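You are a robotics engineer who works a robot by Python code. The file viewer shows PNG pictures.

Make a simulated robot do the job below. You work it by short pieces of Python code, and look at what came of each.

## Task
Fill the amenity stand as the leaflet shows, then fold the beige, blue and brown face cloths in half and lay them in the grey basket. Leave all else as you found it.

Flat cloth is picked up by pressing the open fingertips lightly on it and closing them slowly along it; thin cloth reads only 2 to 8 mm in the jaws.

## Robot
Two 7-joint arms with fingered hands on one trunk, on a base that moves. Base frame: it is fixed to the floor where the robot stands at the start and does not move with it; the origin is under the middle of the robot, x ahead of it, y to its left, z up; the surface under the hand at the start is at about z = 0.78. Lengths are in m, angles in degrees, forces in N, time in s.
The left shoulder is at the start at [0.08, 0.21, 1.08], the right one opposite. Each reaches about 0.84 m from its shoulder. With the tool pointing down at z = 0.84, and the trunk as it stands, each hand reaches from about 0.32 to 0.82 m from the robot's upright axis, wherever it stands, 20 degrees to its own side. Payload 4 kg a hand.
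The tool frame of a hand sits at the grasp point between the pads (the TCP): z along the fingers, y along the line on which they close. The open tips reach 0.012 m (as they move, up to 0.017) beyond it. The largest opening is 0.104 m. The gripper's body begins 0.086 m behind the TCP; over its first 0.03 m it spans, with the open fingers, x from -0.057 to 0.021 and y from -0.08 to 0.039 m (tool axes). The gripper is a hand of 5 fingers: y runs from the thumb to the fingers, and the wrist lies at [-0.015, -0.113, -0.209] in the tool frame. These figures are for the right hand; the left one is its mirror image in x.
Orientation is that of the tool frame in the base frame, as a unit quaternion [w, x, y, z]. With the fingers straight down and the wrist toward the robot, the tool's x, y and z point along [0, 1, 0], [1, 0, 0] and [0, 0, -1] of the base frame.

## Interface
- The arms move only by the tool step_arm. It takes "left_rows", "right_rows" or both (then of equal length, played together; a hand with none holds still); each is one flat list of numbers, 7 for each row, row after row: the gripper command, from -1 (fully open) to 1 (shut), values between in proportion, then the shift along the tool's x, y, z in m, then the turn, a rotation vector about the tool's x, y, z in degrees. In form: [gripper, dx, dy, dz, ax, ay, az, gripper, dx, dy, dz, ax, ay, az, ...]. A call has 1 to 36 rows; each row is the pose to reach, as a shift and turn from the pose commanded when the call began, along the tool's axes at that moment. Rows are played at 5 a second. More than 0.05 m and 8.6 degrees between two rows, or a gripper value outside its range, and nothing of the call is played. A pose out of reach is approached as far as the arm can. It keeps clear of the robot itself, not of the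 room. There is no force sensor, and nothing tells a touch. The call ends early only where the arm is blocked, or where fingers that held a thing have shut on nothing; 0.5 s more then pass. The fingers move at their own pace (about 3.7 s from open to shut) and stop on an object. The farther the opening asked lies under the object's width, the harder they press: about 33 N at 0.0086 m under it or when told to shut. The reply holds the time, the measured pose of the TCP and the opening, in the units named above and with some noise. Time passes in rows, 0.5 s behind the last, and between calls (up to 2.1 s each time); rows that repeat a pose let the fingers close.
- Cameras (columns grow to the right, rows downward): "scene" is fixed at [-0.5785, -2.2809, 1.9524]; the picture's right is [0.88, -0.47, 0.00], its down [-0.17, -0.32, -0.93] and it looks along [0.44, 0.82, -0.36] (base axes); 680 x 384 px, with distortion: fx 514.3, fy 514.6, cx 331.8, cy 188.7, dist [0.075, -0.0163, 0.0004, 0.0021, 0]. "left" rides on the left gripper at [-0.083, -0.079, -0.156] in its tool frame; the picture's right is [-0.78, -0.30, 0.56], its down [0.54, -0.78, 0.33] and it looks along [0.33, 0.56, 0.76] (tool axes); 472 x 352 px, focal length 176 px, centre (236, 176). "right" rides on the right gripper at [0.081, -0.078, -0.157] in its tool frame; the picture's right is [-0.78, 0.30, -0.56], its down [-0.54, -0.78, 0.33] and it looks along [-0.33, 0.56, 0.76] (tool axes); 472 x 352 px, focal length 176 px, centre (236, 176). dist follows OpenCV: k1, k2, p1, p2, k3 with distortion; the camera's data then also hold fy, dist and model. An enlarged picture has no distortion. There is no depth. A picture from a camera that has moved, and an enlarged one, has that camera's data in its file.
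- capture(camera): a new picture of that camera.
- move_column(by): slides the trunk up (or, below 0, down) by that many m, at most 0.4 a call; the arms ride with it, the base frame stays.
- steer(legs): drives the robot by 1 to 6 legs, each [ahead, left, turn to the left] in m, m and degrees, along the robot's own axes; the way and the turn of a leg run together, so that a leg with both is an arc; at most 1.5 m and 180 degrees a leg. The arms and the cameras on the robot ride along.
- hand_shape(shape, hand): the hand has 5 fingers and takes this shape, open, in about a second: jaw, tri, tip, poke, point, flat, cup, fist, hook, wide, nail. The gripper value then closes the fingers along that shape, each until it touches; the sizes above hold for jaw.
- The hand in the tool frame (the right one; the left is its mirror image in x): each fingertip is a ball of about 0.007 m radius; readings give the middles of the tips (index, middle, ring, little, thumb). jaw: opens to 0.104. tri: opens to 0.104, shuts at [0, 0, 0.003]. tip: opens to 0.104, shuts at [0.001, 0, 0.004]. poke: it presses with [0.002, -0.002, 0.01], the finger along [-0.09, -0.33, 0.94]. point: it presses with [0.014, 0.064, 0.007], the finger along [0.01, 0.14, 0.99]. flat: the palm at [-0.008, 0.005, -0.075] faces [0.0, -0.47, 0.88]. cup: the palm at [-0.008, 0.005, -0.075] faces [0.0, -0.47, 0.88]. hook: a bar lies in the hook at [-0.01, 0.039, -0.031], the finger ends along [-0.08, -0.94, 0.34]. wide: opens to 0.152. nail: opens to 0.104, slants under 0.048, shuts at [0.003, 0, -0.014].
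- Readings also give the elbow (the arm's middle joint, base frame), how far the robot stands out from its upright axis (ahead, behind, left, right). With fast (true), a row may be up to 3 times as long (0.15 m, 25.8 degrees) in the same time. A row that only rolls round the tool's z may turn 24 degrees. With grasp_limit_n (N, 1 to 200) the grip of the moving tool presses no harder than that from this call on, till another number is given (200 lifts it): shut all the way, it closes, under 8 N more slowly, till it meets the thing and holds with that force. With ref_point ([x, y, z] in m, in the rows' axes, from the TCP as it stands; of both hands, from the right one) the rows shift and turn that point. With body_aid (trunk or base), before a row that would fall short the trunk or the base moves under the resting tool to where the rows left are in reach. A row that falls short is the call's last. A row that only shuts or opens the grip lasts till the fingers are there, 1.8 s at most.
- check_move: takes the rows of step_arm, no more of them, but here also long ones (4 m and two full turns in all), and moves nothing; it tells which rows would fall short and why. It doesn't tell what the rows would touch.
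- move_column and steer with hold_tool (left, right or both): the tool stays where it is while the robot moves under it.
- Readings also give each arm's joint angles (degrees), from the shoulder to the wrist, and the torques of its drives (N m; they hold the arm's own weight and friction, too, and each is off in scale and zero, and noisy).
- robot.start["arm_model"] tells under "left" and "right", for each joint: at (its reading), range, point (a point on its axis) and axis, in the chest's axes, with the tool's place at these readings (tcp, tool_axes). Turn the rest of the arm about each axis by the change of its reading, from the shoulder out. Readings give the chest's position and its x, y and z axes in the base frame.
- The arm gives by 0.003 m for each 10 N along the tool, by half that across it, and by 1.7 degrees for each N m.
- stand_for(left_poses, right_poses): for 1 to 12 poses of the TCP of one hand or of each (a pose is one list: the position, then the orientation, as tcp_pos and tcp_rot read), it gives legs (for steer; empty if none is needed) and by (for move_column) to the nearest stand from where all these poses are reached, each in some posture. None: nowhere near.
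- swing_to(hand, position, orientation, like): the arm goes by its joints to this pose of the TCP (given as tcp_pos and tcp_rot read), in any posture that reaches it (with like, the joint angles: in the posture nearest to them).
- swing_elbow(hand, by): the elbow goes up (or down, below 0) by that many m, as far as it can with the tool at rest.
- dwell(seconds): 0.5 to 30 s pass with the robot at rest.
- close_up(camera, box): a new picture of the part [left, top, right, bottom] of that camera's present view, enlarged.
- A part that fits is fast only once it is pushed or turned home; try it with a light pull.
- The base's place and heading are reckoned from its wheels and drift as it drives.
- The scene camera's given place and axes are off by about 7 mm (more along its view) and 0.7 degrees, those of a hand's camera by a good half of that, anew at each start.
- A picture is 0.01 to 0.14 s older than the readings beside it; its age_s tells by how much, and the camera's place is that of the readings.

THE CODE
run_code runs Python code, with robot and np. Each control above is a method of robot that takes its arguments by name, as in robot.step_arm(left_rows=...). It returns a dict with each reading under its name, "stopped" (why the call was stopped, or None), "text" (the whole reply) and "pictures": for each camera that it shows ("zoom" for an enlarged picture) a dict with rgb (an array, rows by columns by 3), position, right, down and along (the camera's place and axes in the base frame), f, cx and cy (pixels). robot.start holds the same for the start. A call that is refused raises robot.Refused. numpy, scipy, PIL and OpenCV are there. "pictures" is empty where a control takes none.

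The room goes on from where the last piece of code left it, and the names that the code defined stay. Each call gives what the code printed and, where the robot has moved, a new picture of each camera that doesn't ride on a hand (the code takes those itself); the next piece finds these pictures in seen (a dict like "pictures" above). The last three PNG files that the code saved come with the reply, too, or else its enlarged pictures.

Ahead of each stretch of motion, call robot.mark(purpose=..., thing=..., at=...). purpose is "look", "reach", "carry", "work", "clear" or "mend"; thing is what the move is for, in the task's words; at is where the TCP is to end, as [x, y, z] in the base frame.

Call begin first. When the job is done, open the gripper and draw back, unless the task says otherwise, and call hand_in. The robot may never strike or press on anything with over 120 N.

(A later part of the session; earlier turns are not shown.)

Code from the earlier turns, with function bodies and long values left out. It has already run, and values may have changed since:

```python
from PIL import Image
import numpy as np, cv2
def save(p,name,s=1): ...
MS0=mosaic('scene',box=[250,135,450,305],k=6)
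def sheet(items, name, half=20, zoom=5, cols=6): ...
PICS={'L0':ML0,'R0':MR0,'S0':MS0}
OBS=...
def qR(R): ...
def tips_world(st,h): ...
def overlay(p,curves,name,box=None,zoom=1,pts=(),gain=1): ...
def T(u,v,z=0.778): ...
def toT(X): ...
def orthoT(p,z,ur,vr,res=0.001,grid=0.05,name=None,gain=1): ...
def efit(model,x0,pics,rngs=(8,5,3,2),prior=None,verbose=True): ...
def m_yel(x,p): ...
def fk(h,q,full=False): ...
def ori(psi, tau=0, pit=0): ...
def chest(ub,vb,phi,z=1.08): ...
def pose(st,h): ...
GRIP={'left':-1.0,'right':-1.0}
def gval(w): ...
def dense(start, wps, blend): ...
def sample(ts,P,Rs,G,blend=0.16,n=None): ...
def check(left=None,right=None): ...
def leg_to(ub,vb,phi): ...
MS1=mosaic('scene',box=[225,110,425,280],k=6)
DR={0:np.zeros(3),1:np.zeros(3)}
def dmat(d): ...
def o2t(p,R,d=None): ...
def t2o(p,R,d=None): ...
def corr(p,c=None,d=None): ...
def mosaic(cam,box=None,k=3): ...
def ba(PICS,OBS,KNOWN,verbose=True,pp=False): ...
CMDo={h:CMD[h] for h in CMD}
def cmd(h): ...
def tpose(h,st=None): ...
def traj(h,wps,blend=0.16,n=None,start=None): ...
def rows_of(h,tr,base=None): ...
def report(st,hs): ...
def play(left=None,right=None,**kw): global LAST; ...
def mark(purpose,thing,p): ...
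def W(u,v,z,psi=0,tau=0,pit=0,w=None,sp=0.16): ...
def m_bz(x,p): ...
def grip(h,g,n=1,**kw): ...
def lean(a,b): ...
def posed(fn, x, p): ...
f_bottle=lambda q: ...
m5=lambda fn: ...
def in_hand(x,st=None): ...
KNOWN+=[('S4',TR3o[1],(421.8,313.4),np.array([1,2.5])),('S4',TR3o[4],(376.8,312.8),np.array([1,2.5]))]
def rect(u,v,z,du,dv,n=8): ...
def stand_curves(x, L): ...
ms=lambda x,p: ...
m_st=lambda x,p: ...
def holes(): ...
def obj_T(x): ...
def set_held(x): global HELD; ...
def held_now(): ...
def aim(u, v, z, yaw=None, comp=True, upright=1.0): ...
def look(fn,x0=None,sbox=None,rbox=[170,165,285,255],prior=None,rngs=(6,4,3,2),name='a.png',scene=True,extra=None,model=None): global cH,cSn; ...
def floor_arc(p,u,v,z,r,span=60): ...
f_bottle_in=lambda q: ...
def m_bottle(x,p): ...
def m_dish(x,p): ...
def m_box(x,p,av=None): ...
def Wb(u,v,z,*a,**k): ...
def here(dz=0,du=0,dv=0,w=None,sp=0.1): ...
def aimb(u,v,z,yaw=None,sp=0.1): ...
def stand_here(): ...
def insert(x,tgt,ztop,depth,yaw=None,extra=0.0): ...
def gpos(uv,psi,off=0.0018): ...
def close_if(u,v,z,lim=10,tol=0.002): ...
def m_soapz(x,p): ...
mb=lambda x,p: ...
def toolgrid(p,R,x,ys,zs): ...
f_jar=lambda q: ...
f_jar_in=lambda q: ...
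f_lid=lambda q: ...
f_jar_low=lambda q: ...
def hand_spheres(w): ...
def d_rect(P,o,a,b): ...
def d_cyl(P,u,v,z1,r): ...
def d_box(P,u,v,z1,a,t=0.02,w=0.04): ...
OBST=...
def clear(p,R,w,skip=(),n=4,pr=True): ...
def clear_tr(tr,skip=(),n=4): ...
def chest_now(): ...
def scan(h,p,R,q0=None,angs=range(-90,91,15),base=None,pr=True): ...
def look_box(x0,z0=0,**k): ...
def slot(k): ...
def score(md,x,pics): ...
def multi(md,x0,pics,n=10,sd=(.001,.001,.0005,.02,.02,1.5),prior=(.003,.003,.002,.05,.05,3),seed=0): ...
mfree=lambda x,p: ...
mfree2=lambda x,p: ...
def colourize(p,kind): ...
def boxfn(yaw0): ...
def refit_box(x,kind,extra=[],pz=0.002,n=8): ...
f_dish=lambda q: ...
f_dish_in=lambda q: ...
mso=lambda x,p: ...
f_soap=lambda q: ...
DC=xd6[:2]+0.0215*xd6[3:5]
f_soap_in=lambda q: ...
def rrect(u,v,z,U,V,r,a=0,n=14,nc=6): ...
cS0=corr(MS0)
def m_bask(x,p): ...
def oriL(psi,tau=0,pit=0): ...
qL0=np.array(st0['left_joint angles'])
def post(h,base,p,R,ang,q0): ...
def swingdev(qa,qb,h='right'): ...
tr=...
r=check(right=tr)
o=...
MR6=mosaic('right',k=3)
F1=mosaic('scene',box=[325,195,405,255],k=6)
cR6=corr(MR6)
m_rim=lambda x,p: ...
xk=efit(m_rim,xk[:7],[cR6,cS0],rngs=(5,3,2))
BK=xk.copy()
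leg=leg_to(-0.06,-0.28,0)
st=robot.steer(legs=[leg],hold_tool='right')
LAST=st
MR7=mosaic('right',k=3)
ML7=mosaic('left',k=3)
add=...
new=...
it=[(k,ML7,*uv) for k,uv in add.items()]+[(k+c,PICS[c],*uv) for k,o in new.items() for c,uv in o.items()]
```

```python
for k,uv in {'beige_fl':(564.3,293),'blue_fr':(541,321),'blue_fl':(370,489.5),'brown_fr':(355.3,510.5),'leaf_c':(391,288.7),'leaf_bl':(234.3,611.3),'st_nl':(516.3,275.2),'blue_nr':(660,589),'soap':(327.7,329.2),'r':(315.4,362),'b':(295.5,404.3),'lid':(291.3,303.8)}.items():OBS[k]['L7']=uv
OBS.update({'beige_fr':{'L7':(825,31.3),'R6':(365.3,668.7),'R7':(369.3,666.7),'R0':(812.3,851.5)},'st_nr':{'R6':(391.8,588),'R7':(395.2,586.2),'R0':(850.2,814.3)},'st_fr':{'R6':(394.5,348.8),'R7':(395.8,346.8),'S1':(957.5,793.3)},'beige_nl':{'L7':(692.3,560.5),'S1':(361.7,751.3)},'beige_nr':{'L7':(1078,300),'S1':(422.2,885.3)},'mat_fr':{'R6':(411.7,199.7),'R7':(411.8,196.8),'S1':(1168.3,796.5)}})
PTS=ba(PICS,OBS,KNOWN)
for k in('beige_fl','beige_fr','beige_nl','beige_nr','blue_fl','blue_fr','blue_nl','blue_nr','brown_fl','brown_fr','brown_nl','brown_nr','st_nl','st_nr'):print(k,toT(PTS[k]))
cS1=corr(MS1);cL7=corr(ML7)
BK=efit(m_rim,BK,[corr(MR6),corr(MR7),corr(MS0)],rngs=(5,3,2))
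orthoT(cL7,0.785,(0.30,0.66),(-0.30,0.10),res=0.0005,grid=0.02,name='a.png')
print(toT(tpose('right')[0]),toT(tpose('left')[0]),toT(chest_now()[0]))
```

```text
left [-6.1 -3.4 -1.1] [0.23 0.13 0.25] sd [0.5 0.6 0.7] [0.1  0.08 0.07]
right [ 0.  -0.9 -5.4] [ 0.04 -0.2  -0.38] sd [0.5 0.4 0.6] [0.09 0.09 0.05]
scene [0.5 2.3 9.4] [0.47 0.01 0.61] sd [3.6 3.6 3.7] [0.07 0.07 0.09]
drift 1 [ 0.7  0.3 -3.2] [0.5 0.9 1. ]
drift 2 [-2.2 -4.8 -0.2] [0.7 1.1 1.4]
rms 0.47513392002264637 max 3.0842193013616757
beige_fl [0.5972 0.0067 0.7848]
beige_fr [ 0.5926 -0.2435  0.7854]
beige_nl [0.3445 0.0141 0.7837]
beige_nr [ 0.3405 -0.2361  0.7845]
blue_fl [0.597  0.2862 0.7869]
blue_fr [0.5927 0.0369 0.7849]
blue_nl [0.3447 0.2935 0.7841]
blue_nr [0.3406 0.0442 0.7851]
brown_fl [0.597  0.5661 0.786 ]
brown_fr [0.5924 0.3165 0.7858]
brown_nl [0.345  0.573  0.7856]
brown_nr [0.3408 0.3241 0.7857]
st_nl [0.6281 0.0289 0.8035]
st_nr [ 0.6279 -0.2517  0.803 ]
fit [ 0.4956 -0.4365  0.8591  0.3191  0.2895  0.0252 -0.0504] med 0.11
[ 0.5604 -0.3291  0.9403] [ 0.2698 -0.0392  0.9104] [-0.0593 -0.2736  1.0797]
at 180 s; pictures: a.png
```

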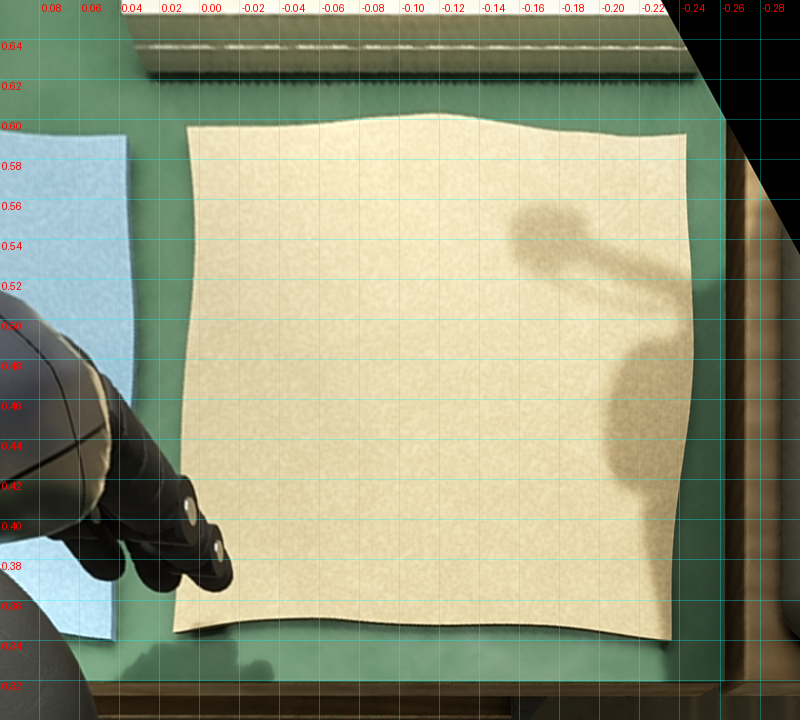

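```python
qn=np.array(LAST['right_joint angles']);C,Rc=chest_now()
pt,Rt=T(0.472,-0.215,0.90),ori(20)
for ang in(-30,-45,-60):
    t,qb,E,e,m=scan('right',pt,Rt,q0=qL0,angs=[ang],pr=False)[0];print(ang,qb.round(),E.round(2),swingdev(qn,qb))
    if ang==-45:
        QB=qb
        for s in np.linspace(0,1,6):
            p,R,pts=fk('right',qn+(qb-qn)*s,True);print('   tcp',toT(C+Rc@p).round(2),'elbow',toT(C+Rc@pts[3]).round(2),'wrist',toT(C+Rc@pts[5]).round(2))
```

```text
-30 [ -9.  58. -36.  84.  18. -98.  28.] [ 0.26 -0.46  0.91] (np.float64(0.068), np.float64(0.99), np.float64(0.9))
-45 [ -1.  65. -51.  84.  31. -94.  37.] [ 0.28 -0.5   0.94] (np.float64(0.111), np.float64(1.03), np.float64(0.9))
   tcp [ 0.56 -0.33  0.94] elbow [ 0.2  -0.29  0.94] wrist [ 0.43 -0.27  1.13]
   tcp [ 0.58 -0.31  0.99] elbow [ 0.23 -0.33  0.94] wrist [ 0.42 -0.28  1.17]
   tcp [ 0.58 -0.27  1.02] elbow [ 0.25 -0.37  0.94] wrist [ 0.4  -0.28  1.18]
   tcp [ 0.56 -0.24  1.02] elbow [ 0.27 -0.41  0.94] wrist [ 0.39 -0.27  1.18]
   tcp [ 0.53 -0.21  0.97] elbow [ 0.28 -0.46  0.94] wrist [ 0.38 -0.27  1.15]
   tcp [ 0.47 -0.21  0.9 ] elbow [ 0.28 -0.5   0.94] wrist [ 0.37 -0.27  1.11]
-60 [  5.  74. -64.  84.  42. -88.  46.] [ 0.3  -0.53  0.99] (np.float64(0.162), np.float64(1.07), np.float64(0.9))
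at 180 s; pictures: none, as the robot has not moved
```

```python
mark('reach','beige face cloth',pt)
st=robot.move_column(by=0.10,hold_tool='both');LAST=st
for h in CMDo: CMDo[h]=pose(st,h)
report(st,['left','right']);print(st['chest position'])
qn=np.array(LAST['right_joint angles'])
t,qb,E,e,m=scan('right',pt,Rt,q0=QB,angs=[-60],pr=False)[0];print(qb.round(),E.round(2),swingdev(qn,qb))
po,Ro=t2o(pt,Rt)
st=robot.swing_to(hand='right',position=[float(a) for a in po],orientation=qR(Ro),like=[float(a) for a in qb]);LAST=st
CMDo['right']=(po,Ro);report(st,['right'])
st=robot.hand_shape(shape='tri',hand='left');LAST=st;GRIP['left']=-1.0;print(st['left_fingertips'])
```

```text
left t 182.4 tcpT [ 0.2696 -0.0391  0.9106] err mm [0. 0. 0.] deg [0. 0. 0.] w 0.1037 q [81.6, 53.4, -86.0, 133.6, 48.3, -100.3, 39.2] elbowT [0.04 0.18 1.  ]
right t 182.4 tcpT [ 0.5602 -0.3291  0.9396] err mm [0. 0. 0.] deg [0. 0. 0.] w 0.0598 q [-46.7, 54.0, 33.5, 69.2, -59.0, -80.5, 39.4] elbowT [ 0.17 -0.31  0.99]
[-0.112, -0.2511, 1.1797]
[  8.  63. -73.  83.  33. -76.  48.] [ 0.27 -0.54  1.04] (np.float64(0.178), np.float64(0.98), np.float64(0.8))
right t 186.6 tcpT [ 0.4718 -0.2147  0.9006] err mm [-0.2  0.3  0.6] deg [0.   0.   0.02] w 0.0598 q [8.4, 63.8, -74.1, 83.9, 34.0, -76.3, 48.9] elbowT [ 0.28 -0.54  1.04]
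[[-0.0074, 0.0576, 0.0025], [0.0088, 0.0601, 0.0037], [0.025, -0.0069, -0.0523], [0.0376, -0.0093, -0.0558], [-0.0006, -0.0587, 0.0019]]
at 187 s; pictures: scene
```

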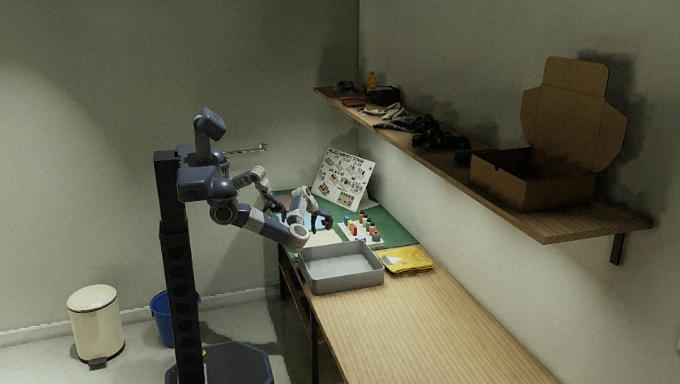

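```python
def traj2(wl,wr,blend=0.16):
    a=dense((*cmd('left'),GRIP['left']),wl,blend);b=dense((*cmd('right'),GRIP['right']),wr,blend)
    ts=np.r_[0,np.cumsum(np.maximum(np.diff(a[0]),np.diff(b[0])))]
    return dict(left=sample(ts,*a[1:],blend=blend),right=sample(ts,*b[1:],blend=blend))
def check2(tr,quiet=False):
    r=robot.check_move(**{h+'_rows':rows_of(h,t[:36]) for h,t in tr.items()});t=[l for l in r['text'].split('\n') if 'fingertips' not in l]
    if not quiet:print(t)
    return 'every row is in reach' in r['text']
for yaw in(20,15,10,5,0):
    tr=traj2([W(0.45,-0.03,0.89,-yaw),W(0.473,-0.037,0.82,-yaw)],[W(0.47,-0.21,0.88,yaw),W(0.469,-0.20,0.82,yaw)])
    print(yaw,end=' ');check2(tr)
```

```text
20 ['every row is in reach']
15 ['every row is in reach']
10 ['every row is in reach']
5 ['every row is in reach']
0 ['every row is in reach']
at 187 s; pictures: scene
```

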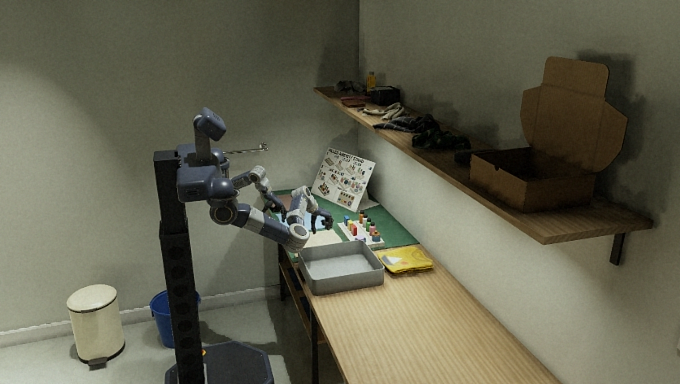

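```python
PL,PR=(0.473,-0.037),(0.469,-0.200);YAW=18
tr=traj2([W(0.44,-0.03,0.88,-YAW,0,0,w=0.065,sp=0.12),W(*PL,0.84,-YAW,0,0.5,w=0.06,sp=0.1),W(*PL,0.803,-YAW,0,1,sp=0.07)],[W(0.47,-0.208,0.875,YAW),W(*PR,0.84,YAW,0,0.5,w=0.06),W(*PR,0.803,YAW,0,1,sp=0.07)])
assert check2(tr)
mark('reach','beige face cloth',T(0.471,-0.1185,0.795))
st=play(**tr)
for h in('left','right'):print(h,toT(np.array([o2t(X,np.eye(3))[0] for X in tips_world(st,h)]))[[0,1,4]],st[h+'_joint torques'])
def views(sbox=[255,160,375,270],k=2):
    global VS,VL,VR
    VS=corr(mosaic('scene',box=sbox,k=6));VL=corr(mosaic('left',k=k));VR=corr(mosaic('right',k=k))
    save(VS,'a.png',1.6 if VS['rgb'].shape[1]<900 else 1.0);save(VL,'b.png');save(VR,'c.png')
views([262,185,372,248])
```

```text
['every row is in reach']
left t 191.2 tcpT [ 0.4727 -0.0375  0.8035] err mm [-0.3 -0.5  0.5] deg [0.02 0.09 0.11] w 0.0608 q [65.7, 47.1, -85.2, 91.5, 43.5, -56.6, 5.5] elbowT [0.1  0.15 0.98]
right t 191.2 tcpT [ 0.4687 -0.1997  0.8029] err mm [-0.3  0.3 -0.1] deg [ 0.19 -0.04  0.05] w 0.0598 q [5.5, 54.1, -79.8, 75.5, 22.6, -65.5, 55.1] elbowT [ 0.25 -0.53  1.  ]
left [[ 0.5046 -0.0573  0.7998]
 [ 0.5105 -0.0406  0.8002]
 [ 0.4365 -0.0246  0.8003]] [-1.46, 7.25, 5.16, 4.89, 0.03, 0.85, 0.26]
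right [[ 0.5014 -0.1796  0.7992]
 [ 0.5074 -0.1965  0.7988]
 [ 0.4337 -0.2112  0.7992]] [0.52, 12.78, 4.41, 3.38, -0.65, 0.91, -0.1]
at 191 s; pictures: scene, a.png, b.png, c.png
```

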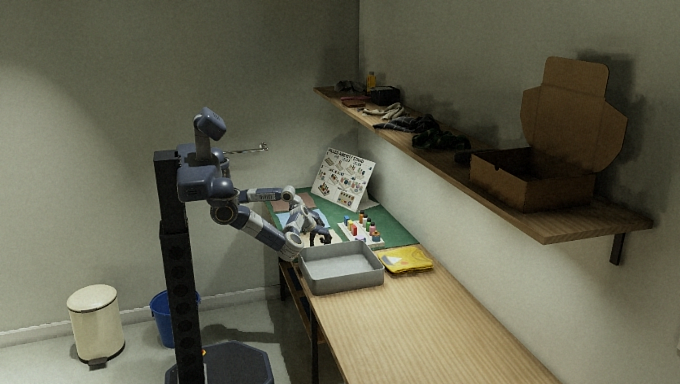

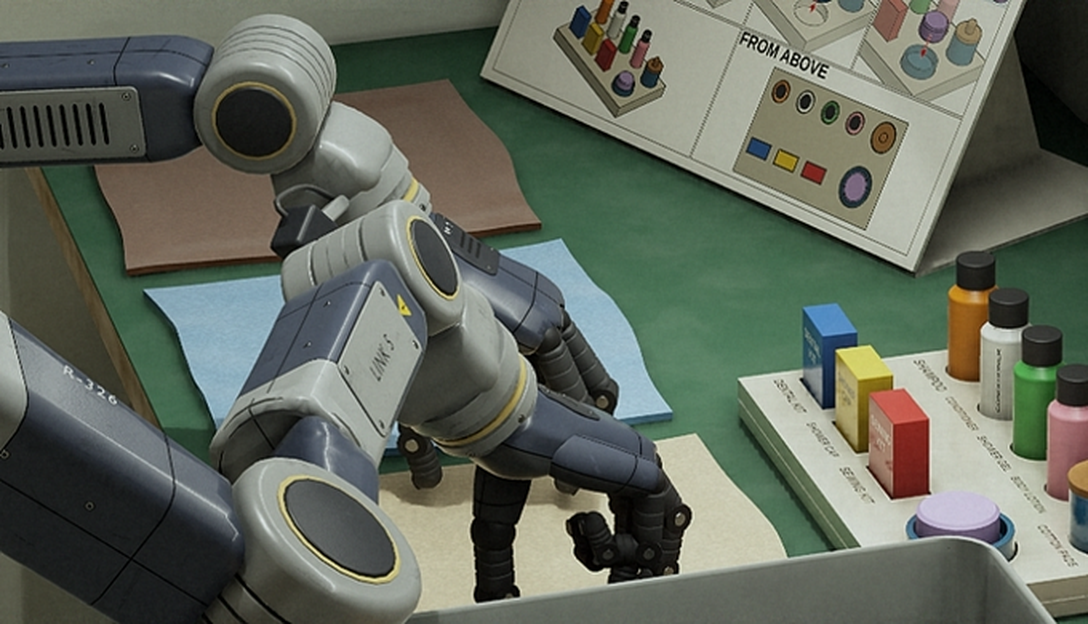

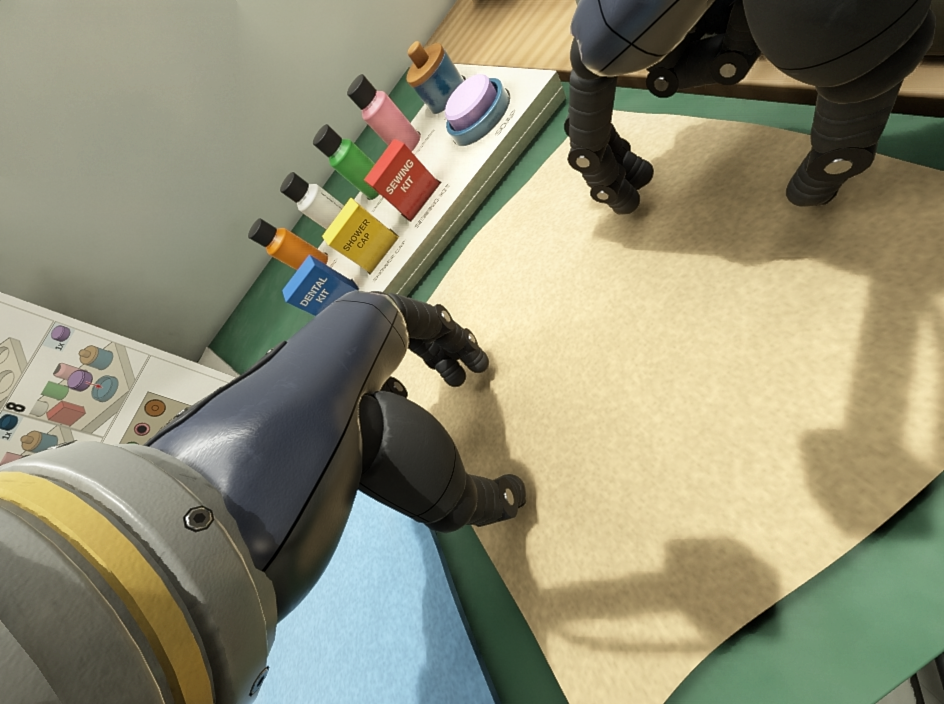

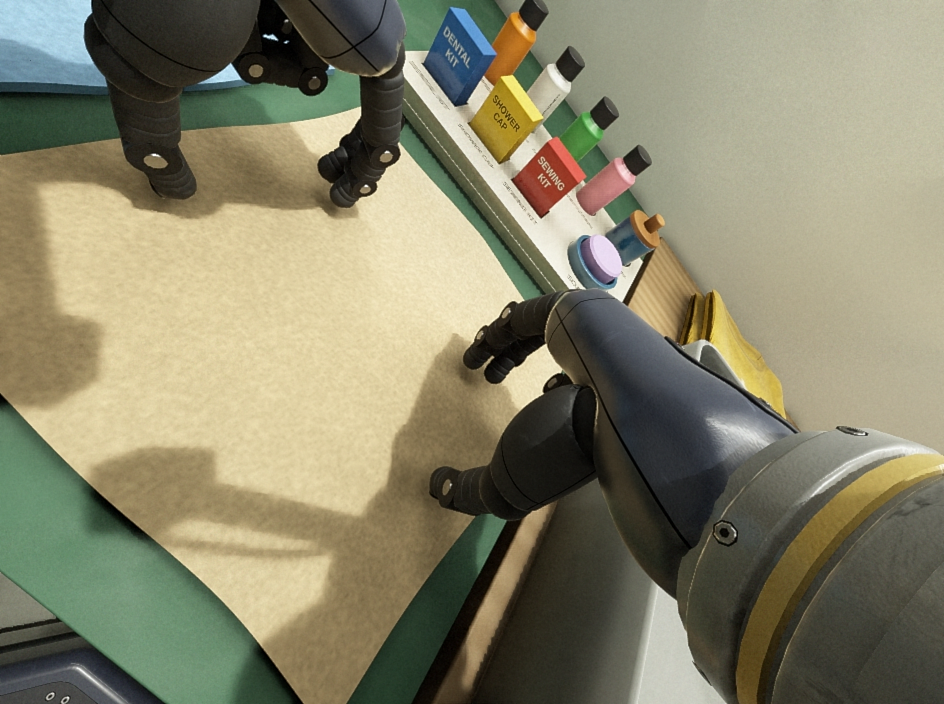

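```python
def both(dz=0,du=0,dv=0,n=3,g=None,**kw):
    tr={}
    for h in('left','right'):
        p,R=cmd(h);d=dz[h] if isinstance(dz,dict) else dz;g1=GRIP[h] if g is None else g
        tr[h]=[(p+T(du,dv,d)*s,R,GRIP[h]+(g1-GRIP[h])*k) for k,s in zip(np.arange(1,n+1)/n,np.sin(np.arange(1,n+1)/n*np.pi/2))]
    return play(**tr,**kw)
def tips(st=None):
    st=st or LAST
    for h in('left','right'):print(h,toT(np.array([o2t(X,np.eye(3))[0] for X in tips_world(st,h)]))[[0,1,4]].round(4).tolist(),st[h+'_joint torques'])
mark('work','beige face cloth',T(0.471,-0.1185,0.794))
st=both(dz={'left':-0.0098,'right':-0.009},n=3);tips()
```

```text
left t 192.3 tcpT [ 0.4729 -0.0374  0.7949] err mm [-0.1 -0.4  1.7] deg [ 0.02  0.09 -0.05] w 0.0608 q [65.8, 47.1, -86.4, 90.5, 43.4, -55.1, 5.7] elbowT [0.1  0.15 0.97]
right t 192.3 tcpT [ 0.4688 -0.1997  0.795 ] err mm [-0.2  0.3  1. ] deg [ 0.19 -0.04  0.05] w 0.0585 q [5.4, 53.6, -80.0, 74.6, 22.1, -64.5, 55.1] elbowT [ 0.25 -0.53  1.  ]
left [[0.5049, -0.0571, 0.7912], [0.5115, -0.0396, 0.792], [0.4366, -0.0246, 0.7917]] [-1.67, 7.12, 4.38, 3.87, 0.09, 0.46, 0.21]
right [[0.5015, -0.1795, 0.7913], [0.5075, -0.1965, 0.7909], [0.4329, -0.2111, 0.7917]] [0.54, 11.34, 3.12, 2.6, -0.66, 0.77, -0.02]
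at 192 s; pictures: scene
```

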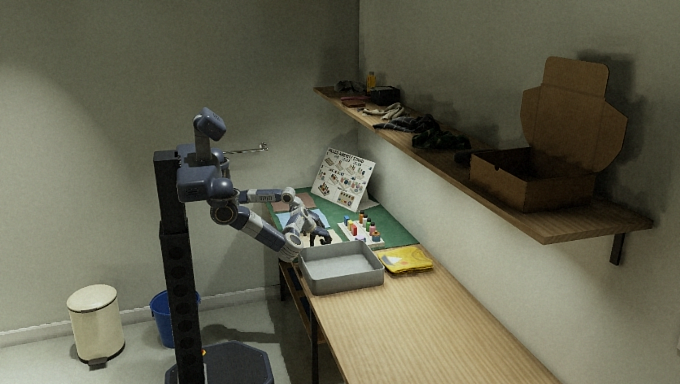

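```python
st=both(n=8,g=gval(0.028),grasp_limit_n=20);tips()
views([262,185,372,248])
```

```text
left t 197.0 tcpT [ 0.4733 -0.0378  0.7947] err mm [ 0.3 -0.8  1.5] deg [0.02 0.09 0.11] w 0.0293 q [65.7, 47.1, -86.3, 90.4, 43.4, -55.0, 5.6] elbowT [0.1  0.15 0.97]
right t 197.0 tcpT [ 0.4686 -0.2     0.7947] err mm [-0.4 -0.   0.7] deg [ 0.19 -0.04  0.05] w 0.0148 q [5.5, 53.5, -80.0, 74.7, 21.9, -64.5, 55.3] elbowT [ 0.25 -0.53  1.  ]
left [[0.4904, -0.052, 0.7906], [0.4983, -0.0361, 0.7907], [0.4519, -0.0303, 0.7912]] [-1.63, 7.18, 4.21, 3.88, 0.05, 0.46, 0.22]
right [[0.4779, -0.1887, 0.7933], [0.4828, -0.2051, 0.7927], [0.4628, -0.2011, 0.7951]] [0.09, 11.49, 3.74, 3.4, -0.48, 0.81, -0.04]
at 197 s; pictures: scene, a.png, b.png, c.png
```

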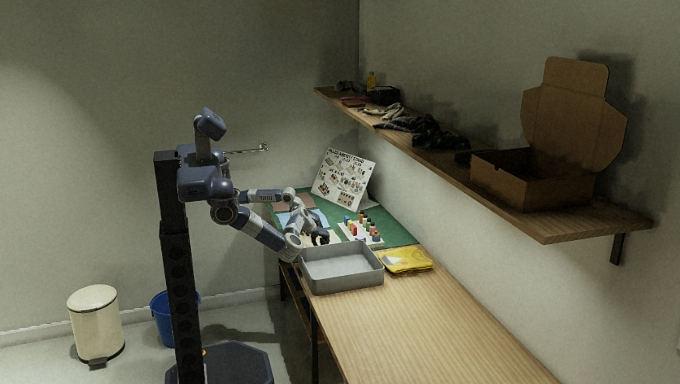

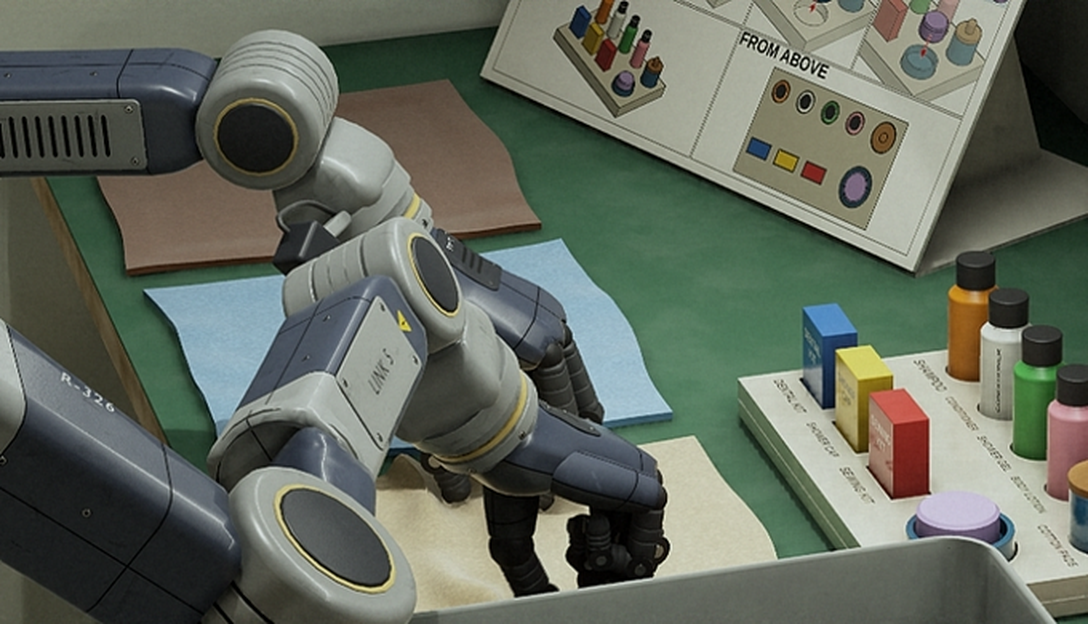

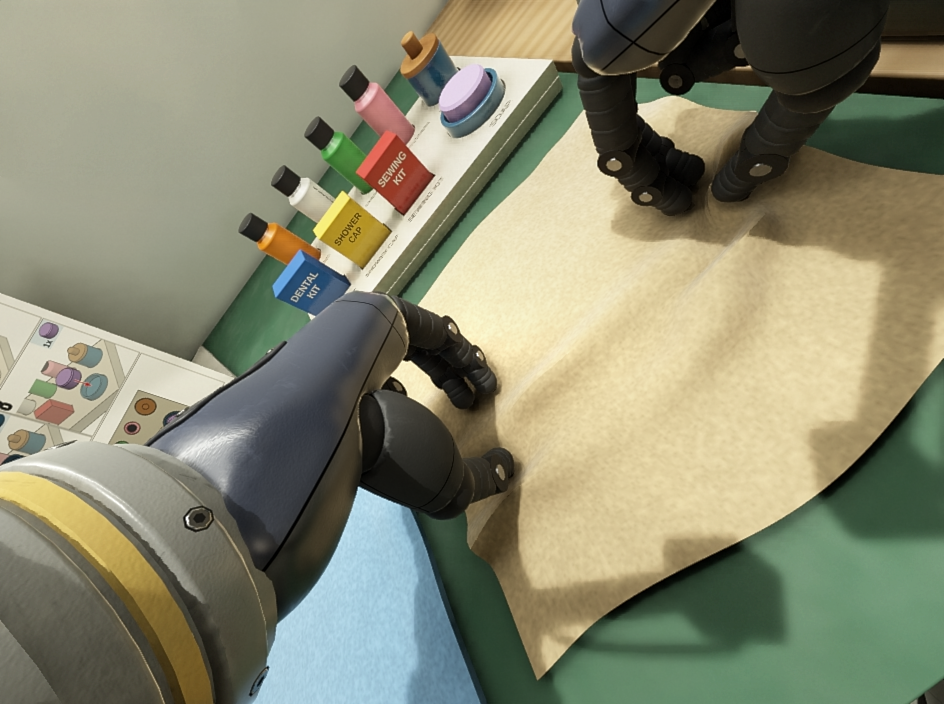

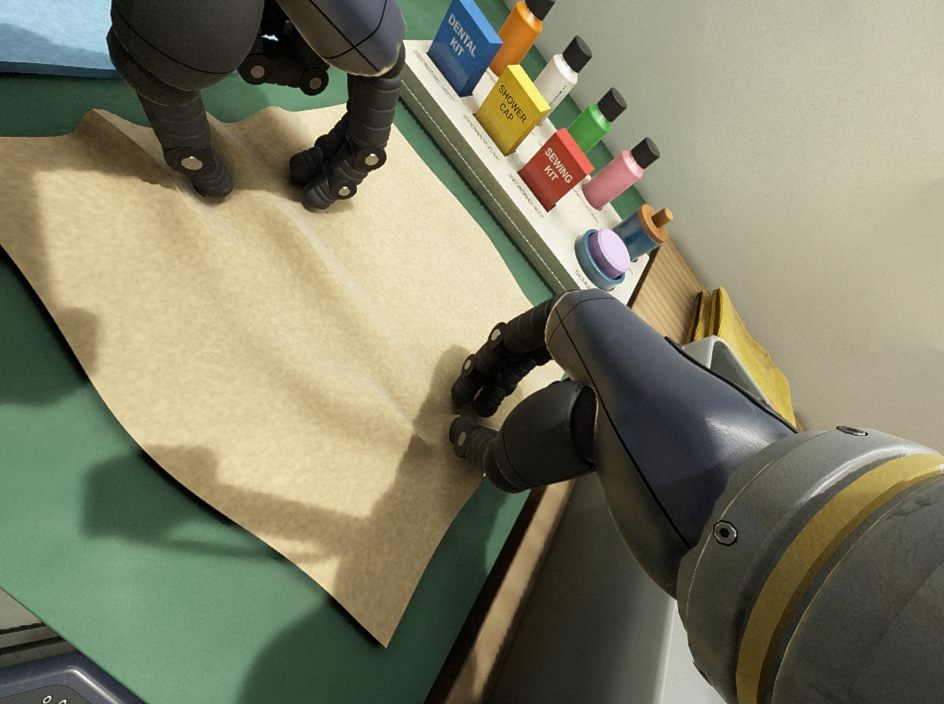

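```python
print(LAST['text'])
a=mosaic('left',box=[290,35,420,130],k=6);save(a,'a.png',1.6)
b=mosaic('right',box=[30,35,190,130],k=6);save(b,'b.png',1.3)
I1=orthoT(VL,0.785,(0.30,0.66),(-0.30,0.06),res=0.0006,grid=0.02);I2=orthoT(VR,0.785,(0.30,0.66),(-0.30,0.06),res=0.0006,grid=0.02)
Image.fromarray(np.hstack([np.array(I1),np.array(I2)])).save('c.png')
```

```text
time_s: 197.0
left_tcp_pos: [0.4578, -0.1289, 0.7947]
left_tcp_rot: [0.007, 0.866, 0.501, 0.005]
left_grip_width: 0.0293
left_shape: tri
left_fingertips: [[-0.0082, 0.0206, 0.0044], [0.0094, 0.0232, 0.0044], [0.0249, -0.0067, -0.0549], [0.0354, -0.0083, -0.0623], [0.0005, -0.0227, 0.0031]]
left_joint angles: [65.7, 47.1, -86.3, 90.4, 43.4, -55.0, 5.6]
left_joint torques: [-1.63, 7.18, 4.21, 3.88, 0.05, 0.46, 0.22]
left_elbow: [0.123, 0.123, 0.974]
right_tcp_pos: [0.4201, -0.2868, 0.7947]
right_tcp_rot: [0.005, 0.668, 0.744, 0.005]
right_grip_width: 0.0148
right_shape: tri
right_fingertips: [[0.0079, 0.0123, 0.0016], [-0.0092, 0.0119, 0.0022], [-0.0245, -0.0085, -0.0631], [-0.0365, -0.0055, -0.0682], [0.0008, -0.0059, -0.0005]]
right_joint angles: [5.5, 53.5, -80.0, 74.7, 21.9, -64.5, 55.3]
right_joint torques: [0.09, 11.49, 3.74, 3.4, -0.48, 0.81, -0.04]
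right_elbow: [0.14, -0.566, 0.998]
left joints allow a turn about the tool's z of: [160.0, -120.0]
right joints allow a turn about the tool's z of: [100.0, -110.0]
trunk travel left (down, up): [-0.555, 0.285]
robot x, y, heading: [-0.1177, -0.2527, -12.3]
stands out: [0.59, 0.27, 0.49, 0.32]
chest position: [-0.1119, -0.2518, 1.1793]
chest axes: [[0.9767, -0.2146, -0.0024], [0.2146, 0.9767, -0.0007], [0.0025, 0.0002, 1.0]]
at 197 s; pictures: a.png, b.png, c.png
```

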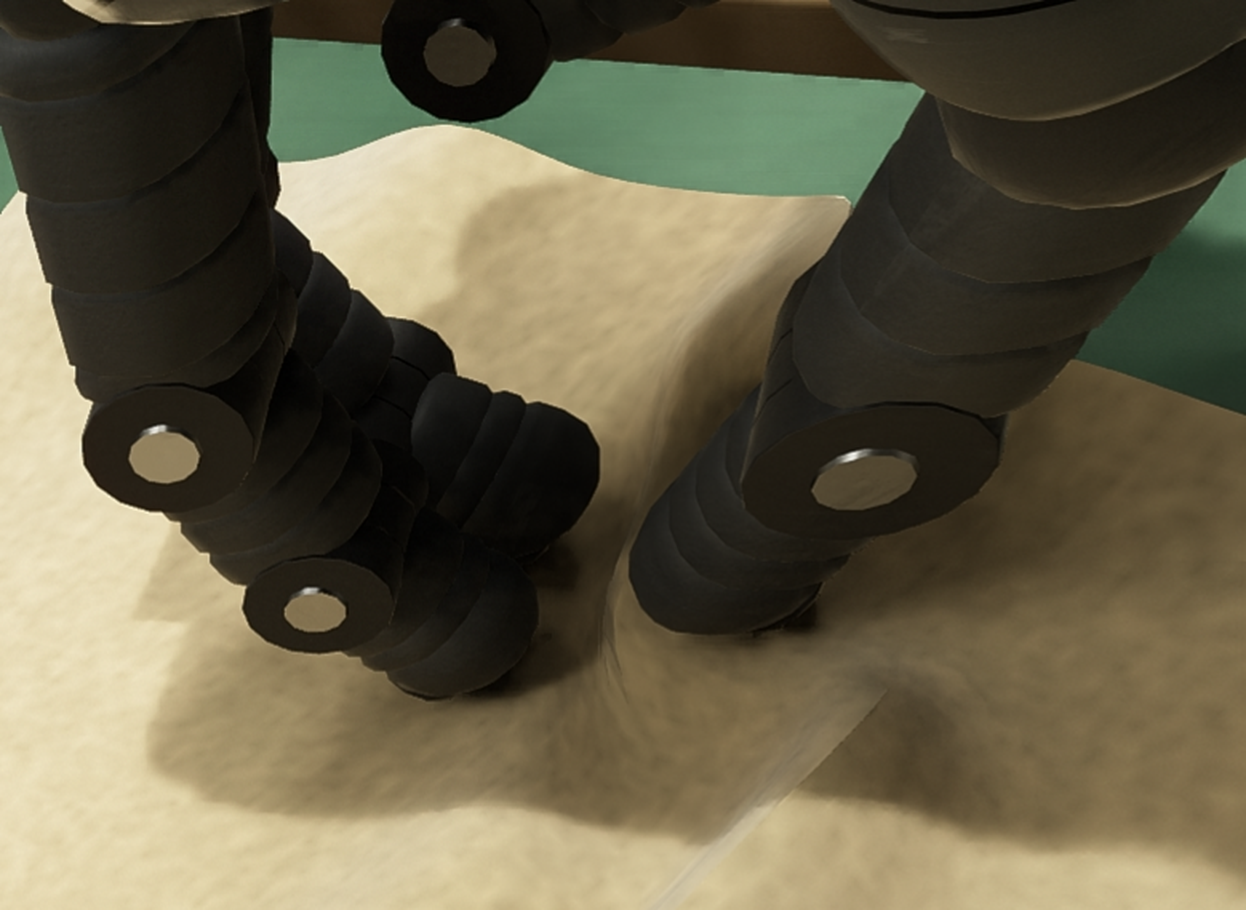

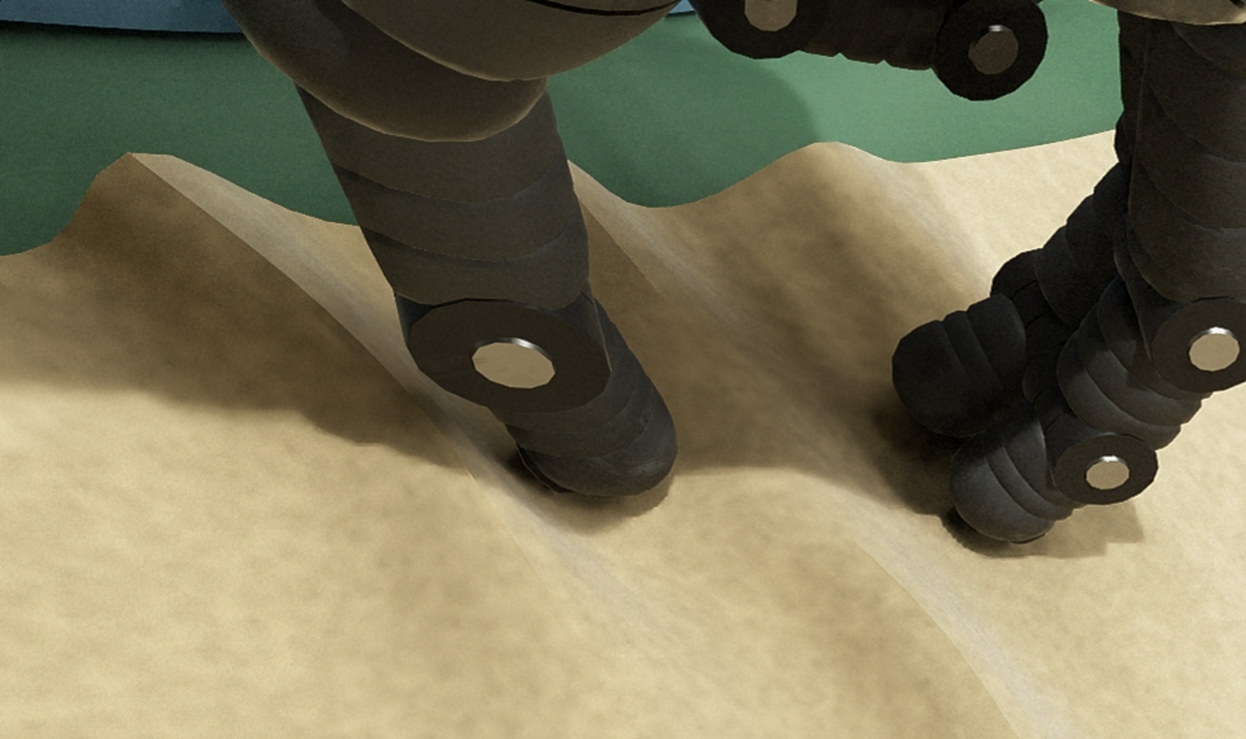

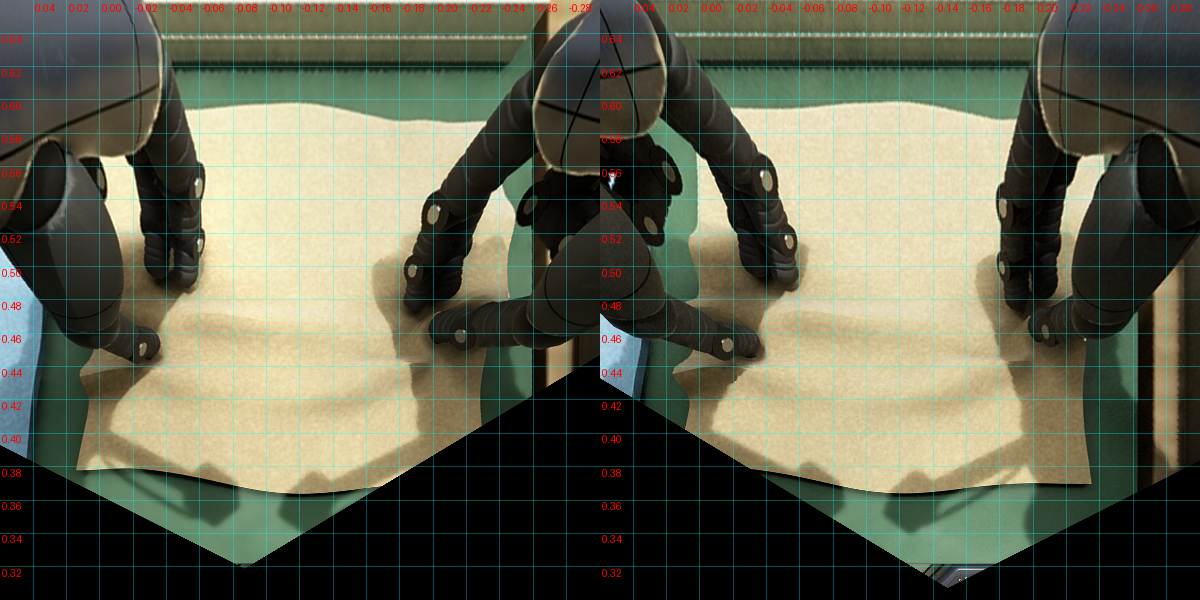

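```python
st=both(n=7,g=1.0);tips();print(st['left_fingertips'],st['right_fingertips'])
def gripviews():
    global VL,VR
    a=mosaic('left',box=[290,35,420,130],k=6);b=mosaic('right',box=[50,35,180,130],k=6)
    hh=min(a['rgb'].shape[0],b['rgb'].shape[0]);Image.fromarray(np.hstack([a['rgb'][:hh],b['rgb'][:hh]])).save('a.png')
    VL=corr(mosaic('left',k=2));VR=corr(mosaic('right',k=2))
    hh=min(VL['rgb'].shape[0],VR['rgb'].shape[0]);Image.fromarray(np.hstack([VL['rgb'][:hh],VR['rgb'][:hh]])).save('b.png')
gripviews()
def orth2(z,ur,vr,res=0.0006,name='c.png'):
    Image.fromarray(np.hstack([np.array(orthoT(p,z,ur,vr,res=res,grid=0.02)) for p in(VL,VR)])).save(name)
orth2(0.785,(0.30,0.66),(-0.30,0.06))
```

```text
left t 199.8 tcpT [ 0.4731 -0.0377  0.7938] err mm [ 0.1 -0.7  0.6] deg [ 0.02  0.09 -0.05] w 0.0104 q [65.8, 47.0, -86.4, 90.4, 43.3, -55.0, 5.6] elbowT [0.1  0.15 0.97]
right t 199.8 tcpT [ 0.4688 -0.1998  0.7947] err mm [-0.2  0.2  0.7] deg [ 0.19 -0.04  0.05] w 0.004 q [5.5, 53.5, -80.0, 74.7, 21.9, -64.5, 55.3] elbowT [ 0.25 -0.53  1.  ]
left [[0.4815, -0.0486, 0.7905], [0.4848, -0.0307, 0.7928], [0.467, -0.0353, 0.7931]] [-1.51, 7.34, 4.87, 4.61, 0.0, 0.81, 0.19]
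right [[0.474, -0.1886, 0.7917], [0.4752, -0.2077, 0.7935], [0.4726, -0.1978, 0.797]] [0.19, 11.74, 3.38, 3.26, -0.48, 0.73, -0.08]
[[-0.0078, 0.0113, 0.0035], [0.0103, 0.009, 0.0012], [0.0248, -0.0072, -0.0637], [0.0365, -0.0071, -0.0691], [0.0004, -0.0065, 0.0006]] [[0.0091, 0.0084, 0.0031], [-0.0095, 0.0036, 0.0013], [-0.025, -0.0053, -0.0653], [-0.037, -0.0058, -0.07], [0.0007, 0.0043, -0.0022]]
at 200 s; pictures: scene, a.png, b.png, c.png
```

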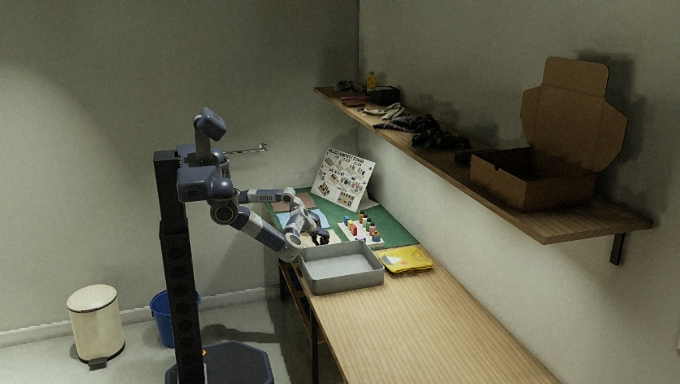

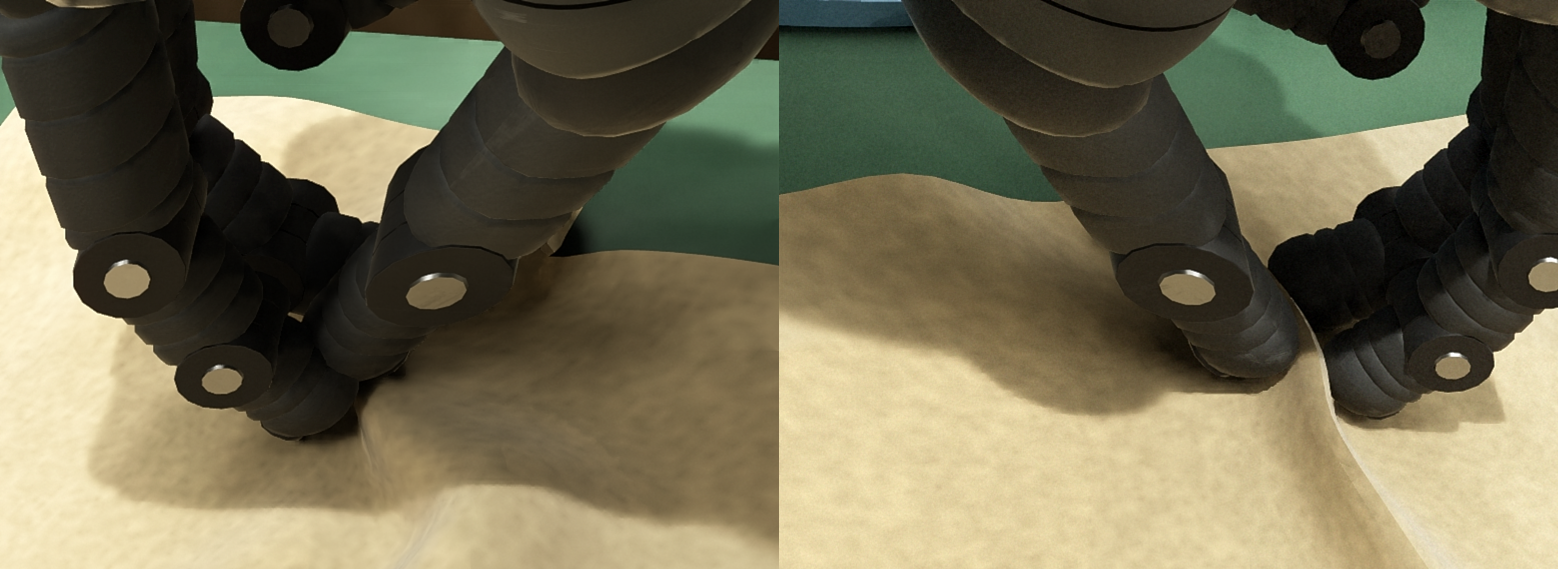

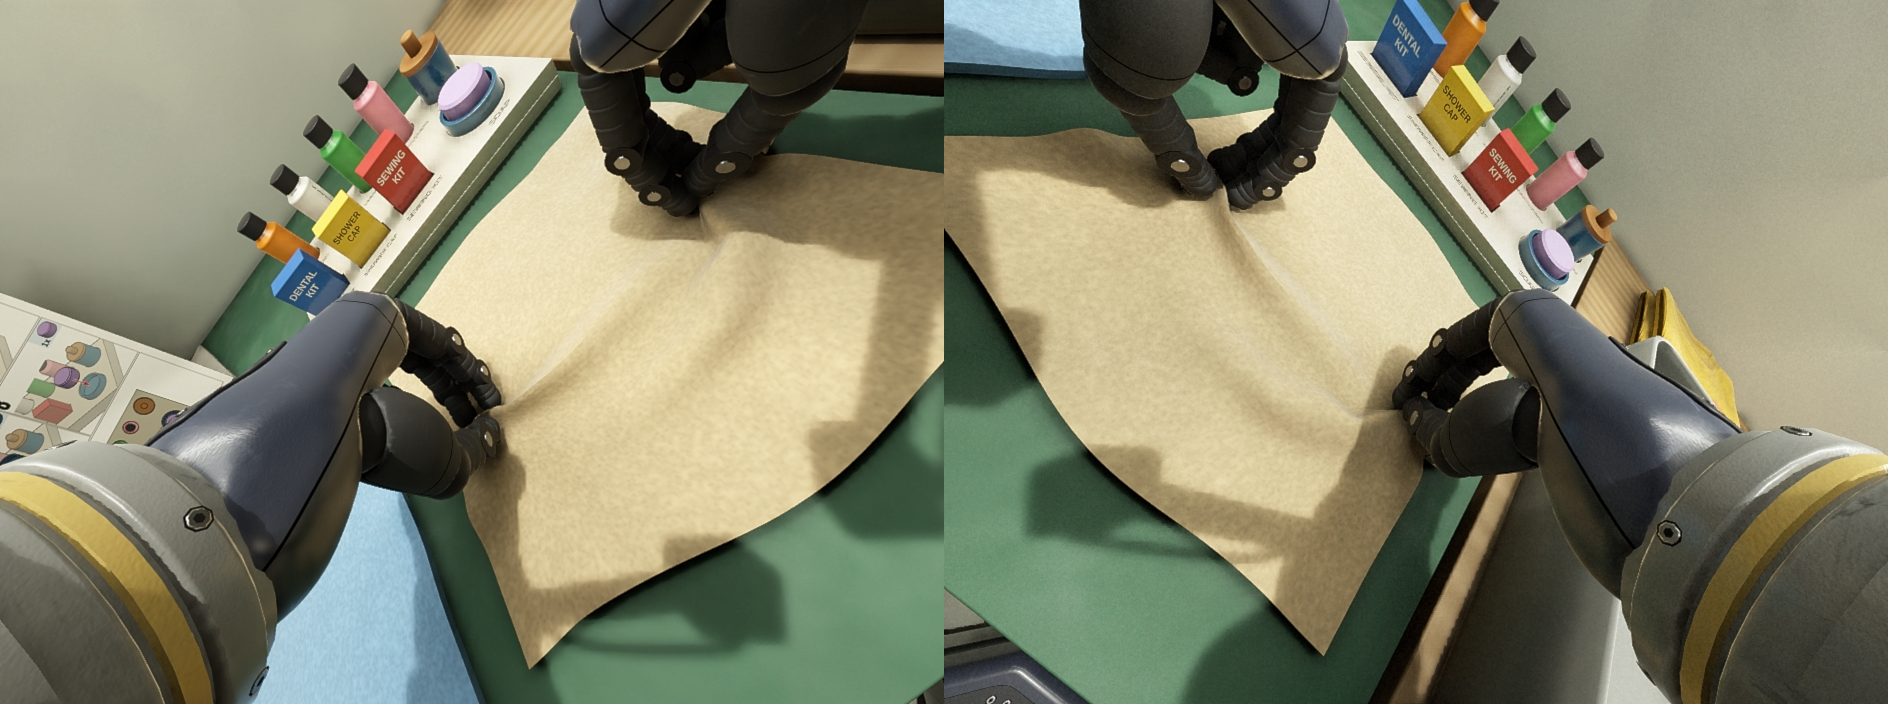

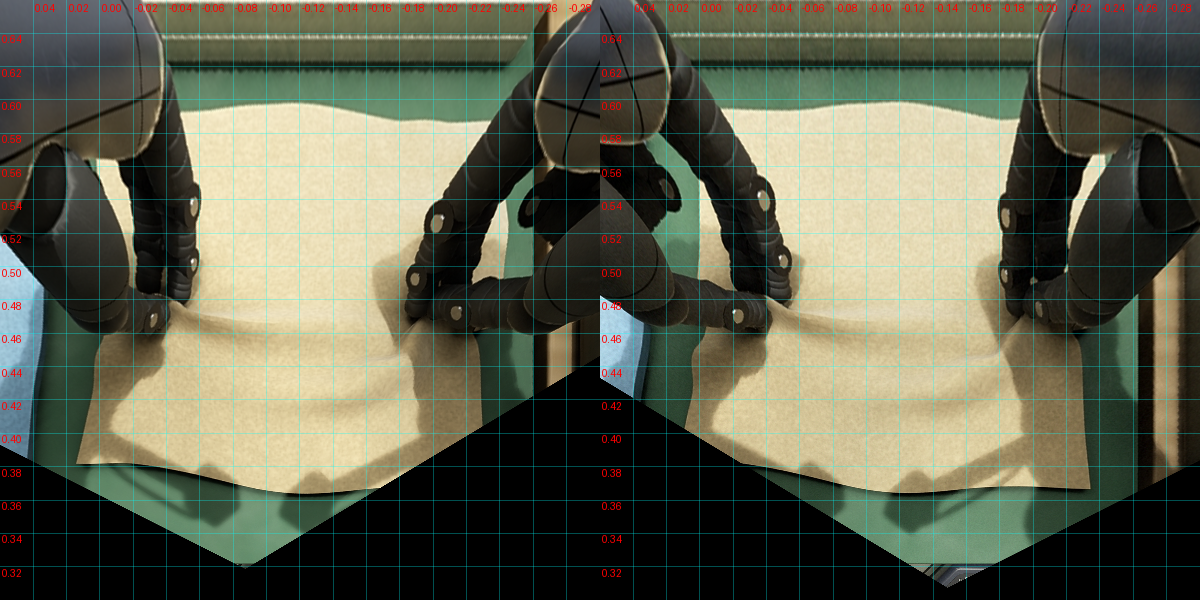

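```python
mark('carry','beige face cloth',cmd('right')[0]+np.array([0,0,0.03]))
st=both(dz=0.03,n=3)
tips();gripviews()
VS=corr(mosaic('scene',box=[255,160,375,270],k=6));save(VS,'c.png',1.6)
```

```text
left t 201.1 tcpT [ 0.4728 -0.0379  0.8235] err mm [0. 0. 0.] deg [0. 0. 0.] w 0.0074 q [65.1, 49.5, -84.0, 93.6, 45.0, -59.1, 7.1] elbowT [0.1  0.15 0.98]
right t 201.1 tcpT [ 0.4686 -0.1998  0.8244] err mm [0. 0. 0.] deg [0. 0. 0.] w 0.0 q [5.8, 56.3, -79.0, 77.8, 24.6, -68.3, 54.8] elbowT [ 0.26 -0.53  1.01]
NOTE stopped in row 3 (right hand): the held thing left the tool; the commanded pose is now the measured one ['stopped in row 3 (right hand): the held thing left the tool; the commanded pose is now the measured one']
left [[0.4812, -0.0488, 0.8202], [0.4842, -0.0311, 0.8222], [0.4668, -0.0355, 0.8228]] [-1.51, 7.73, 5.14, 4.26, 0.0, 0.95, 0.2]
right [[0.4722, -0.1876, 0.8191], [0.4739, -0.2078, 0.8214], [0.469, -0.1973, 0.8223]] [-0.07, 12.09, 4.27, 2.94, -0.75, 0.85, -0.08]
at 202 s; pictures: scene, a.png, b.png, c.png
```

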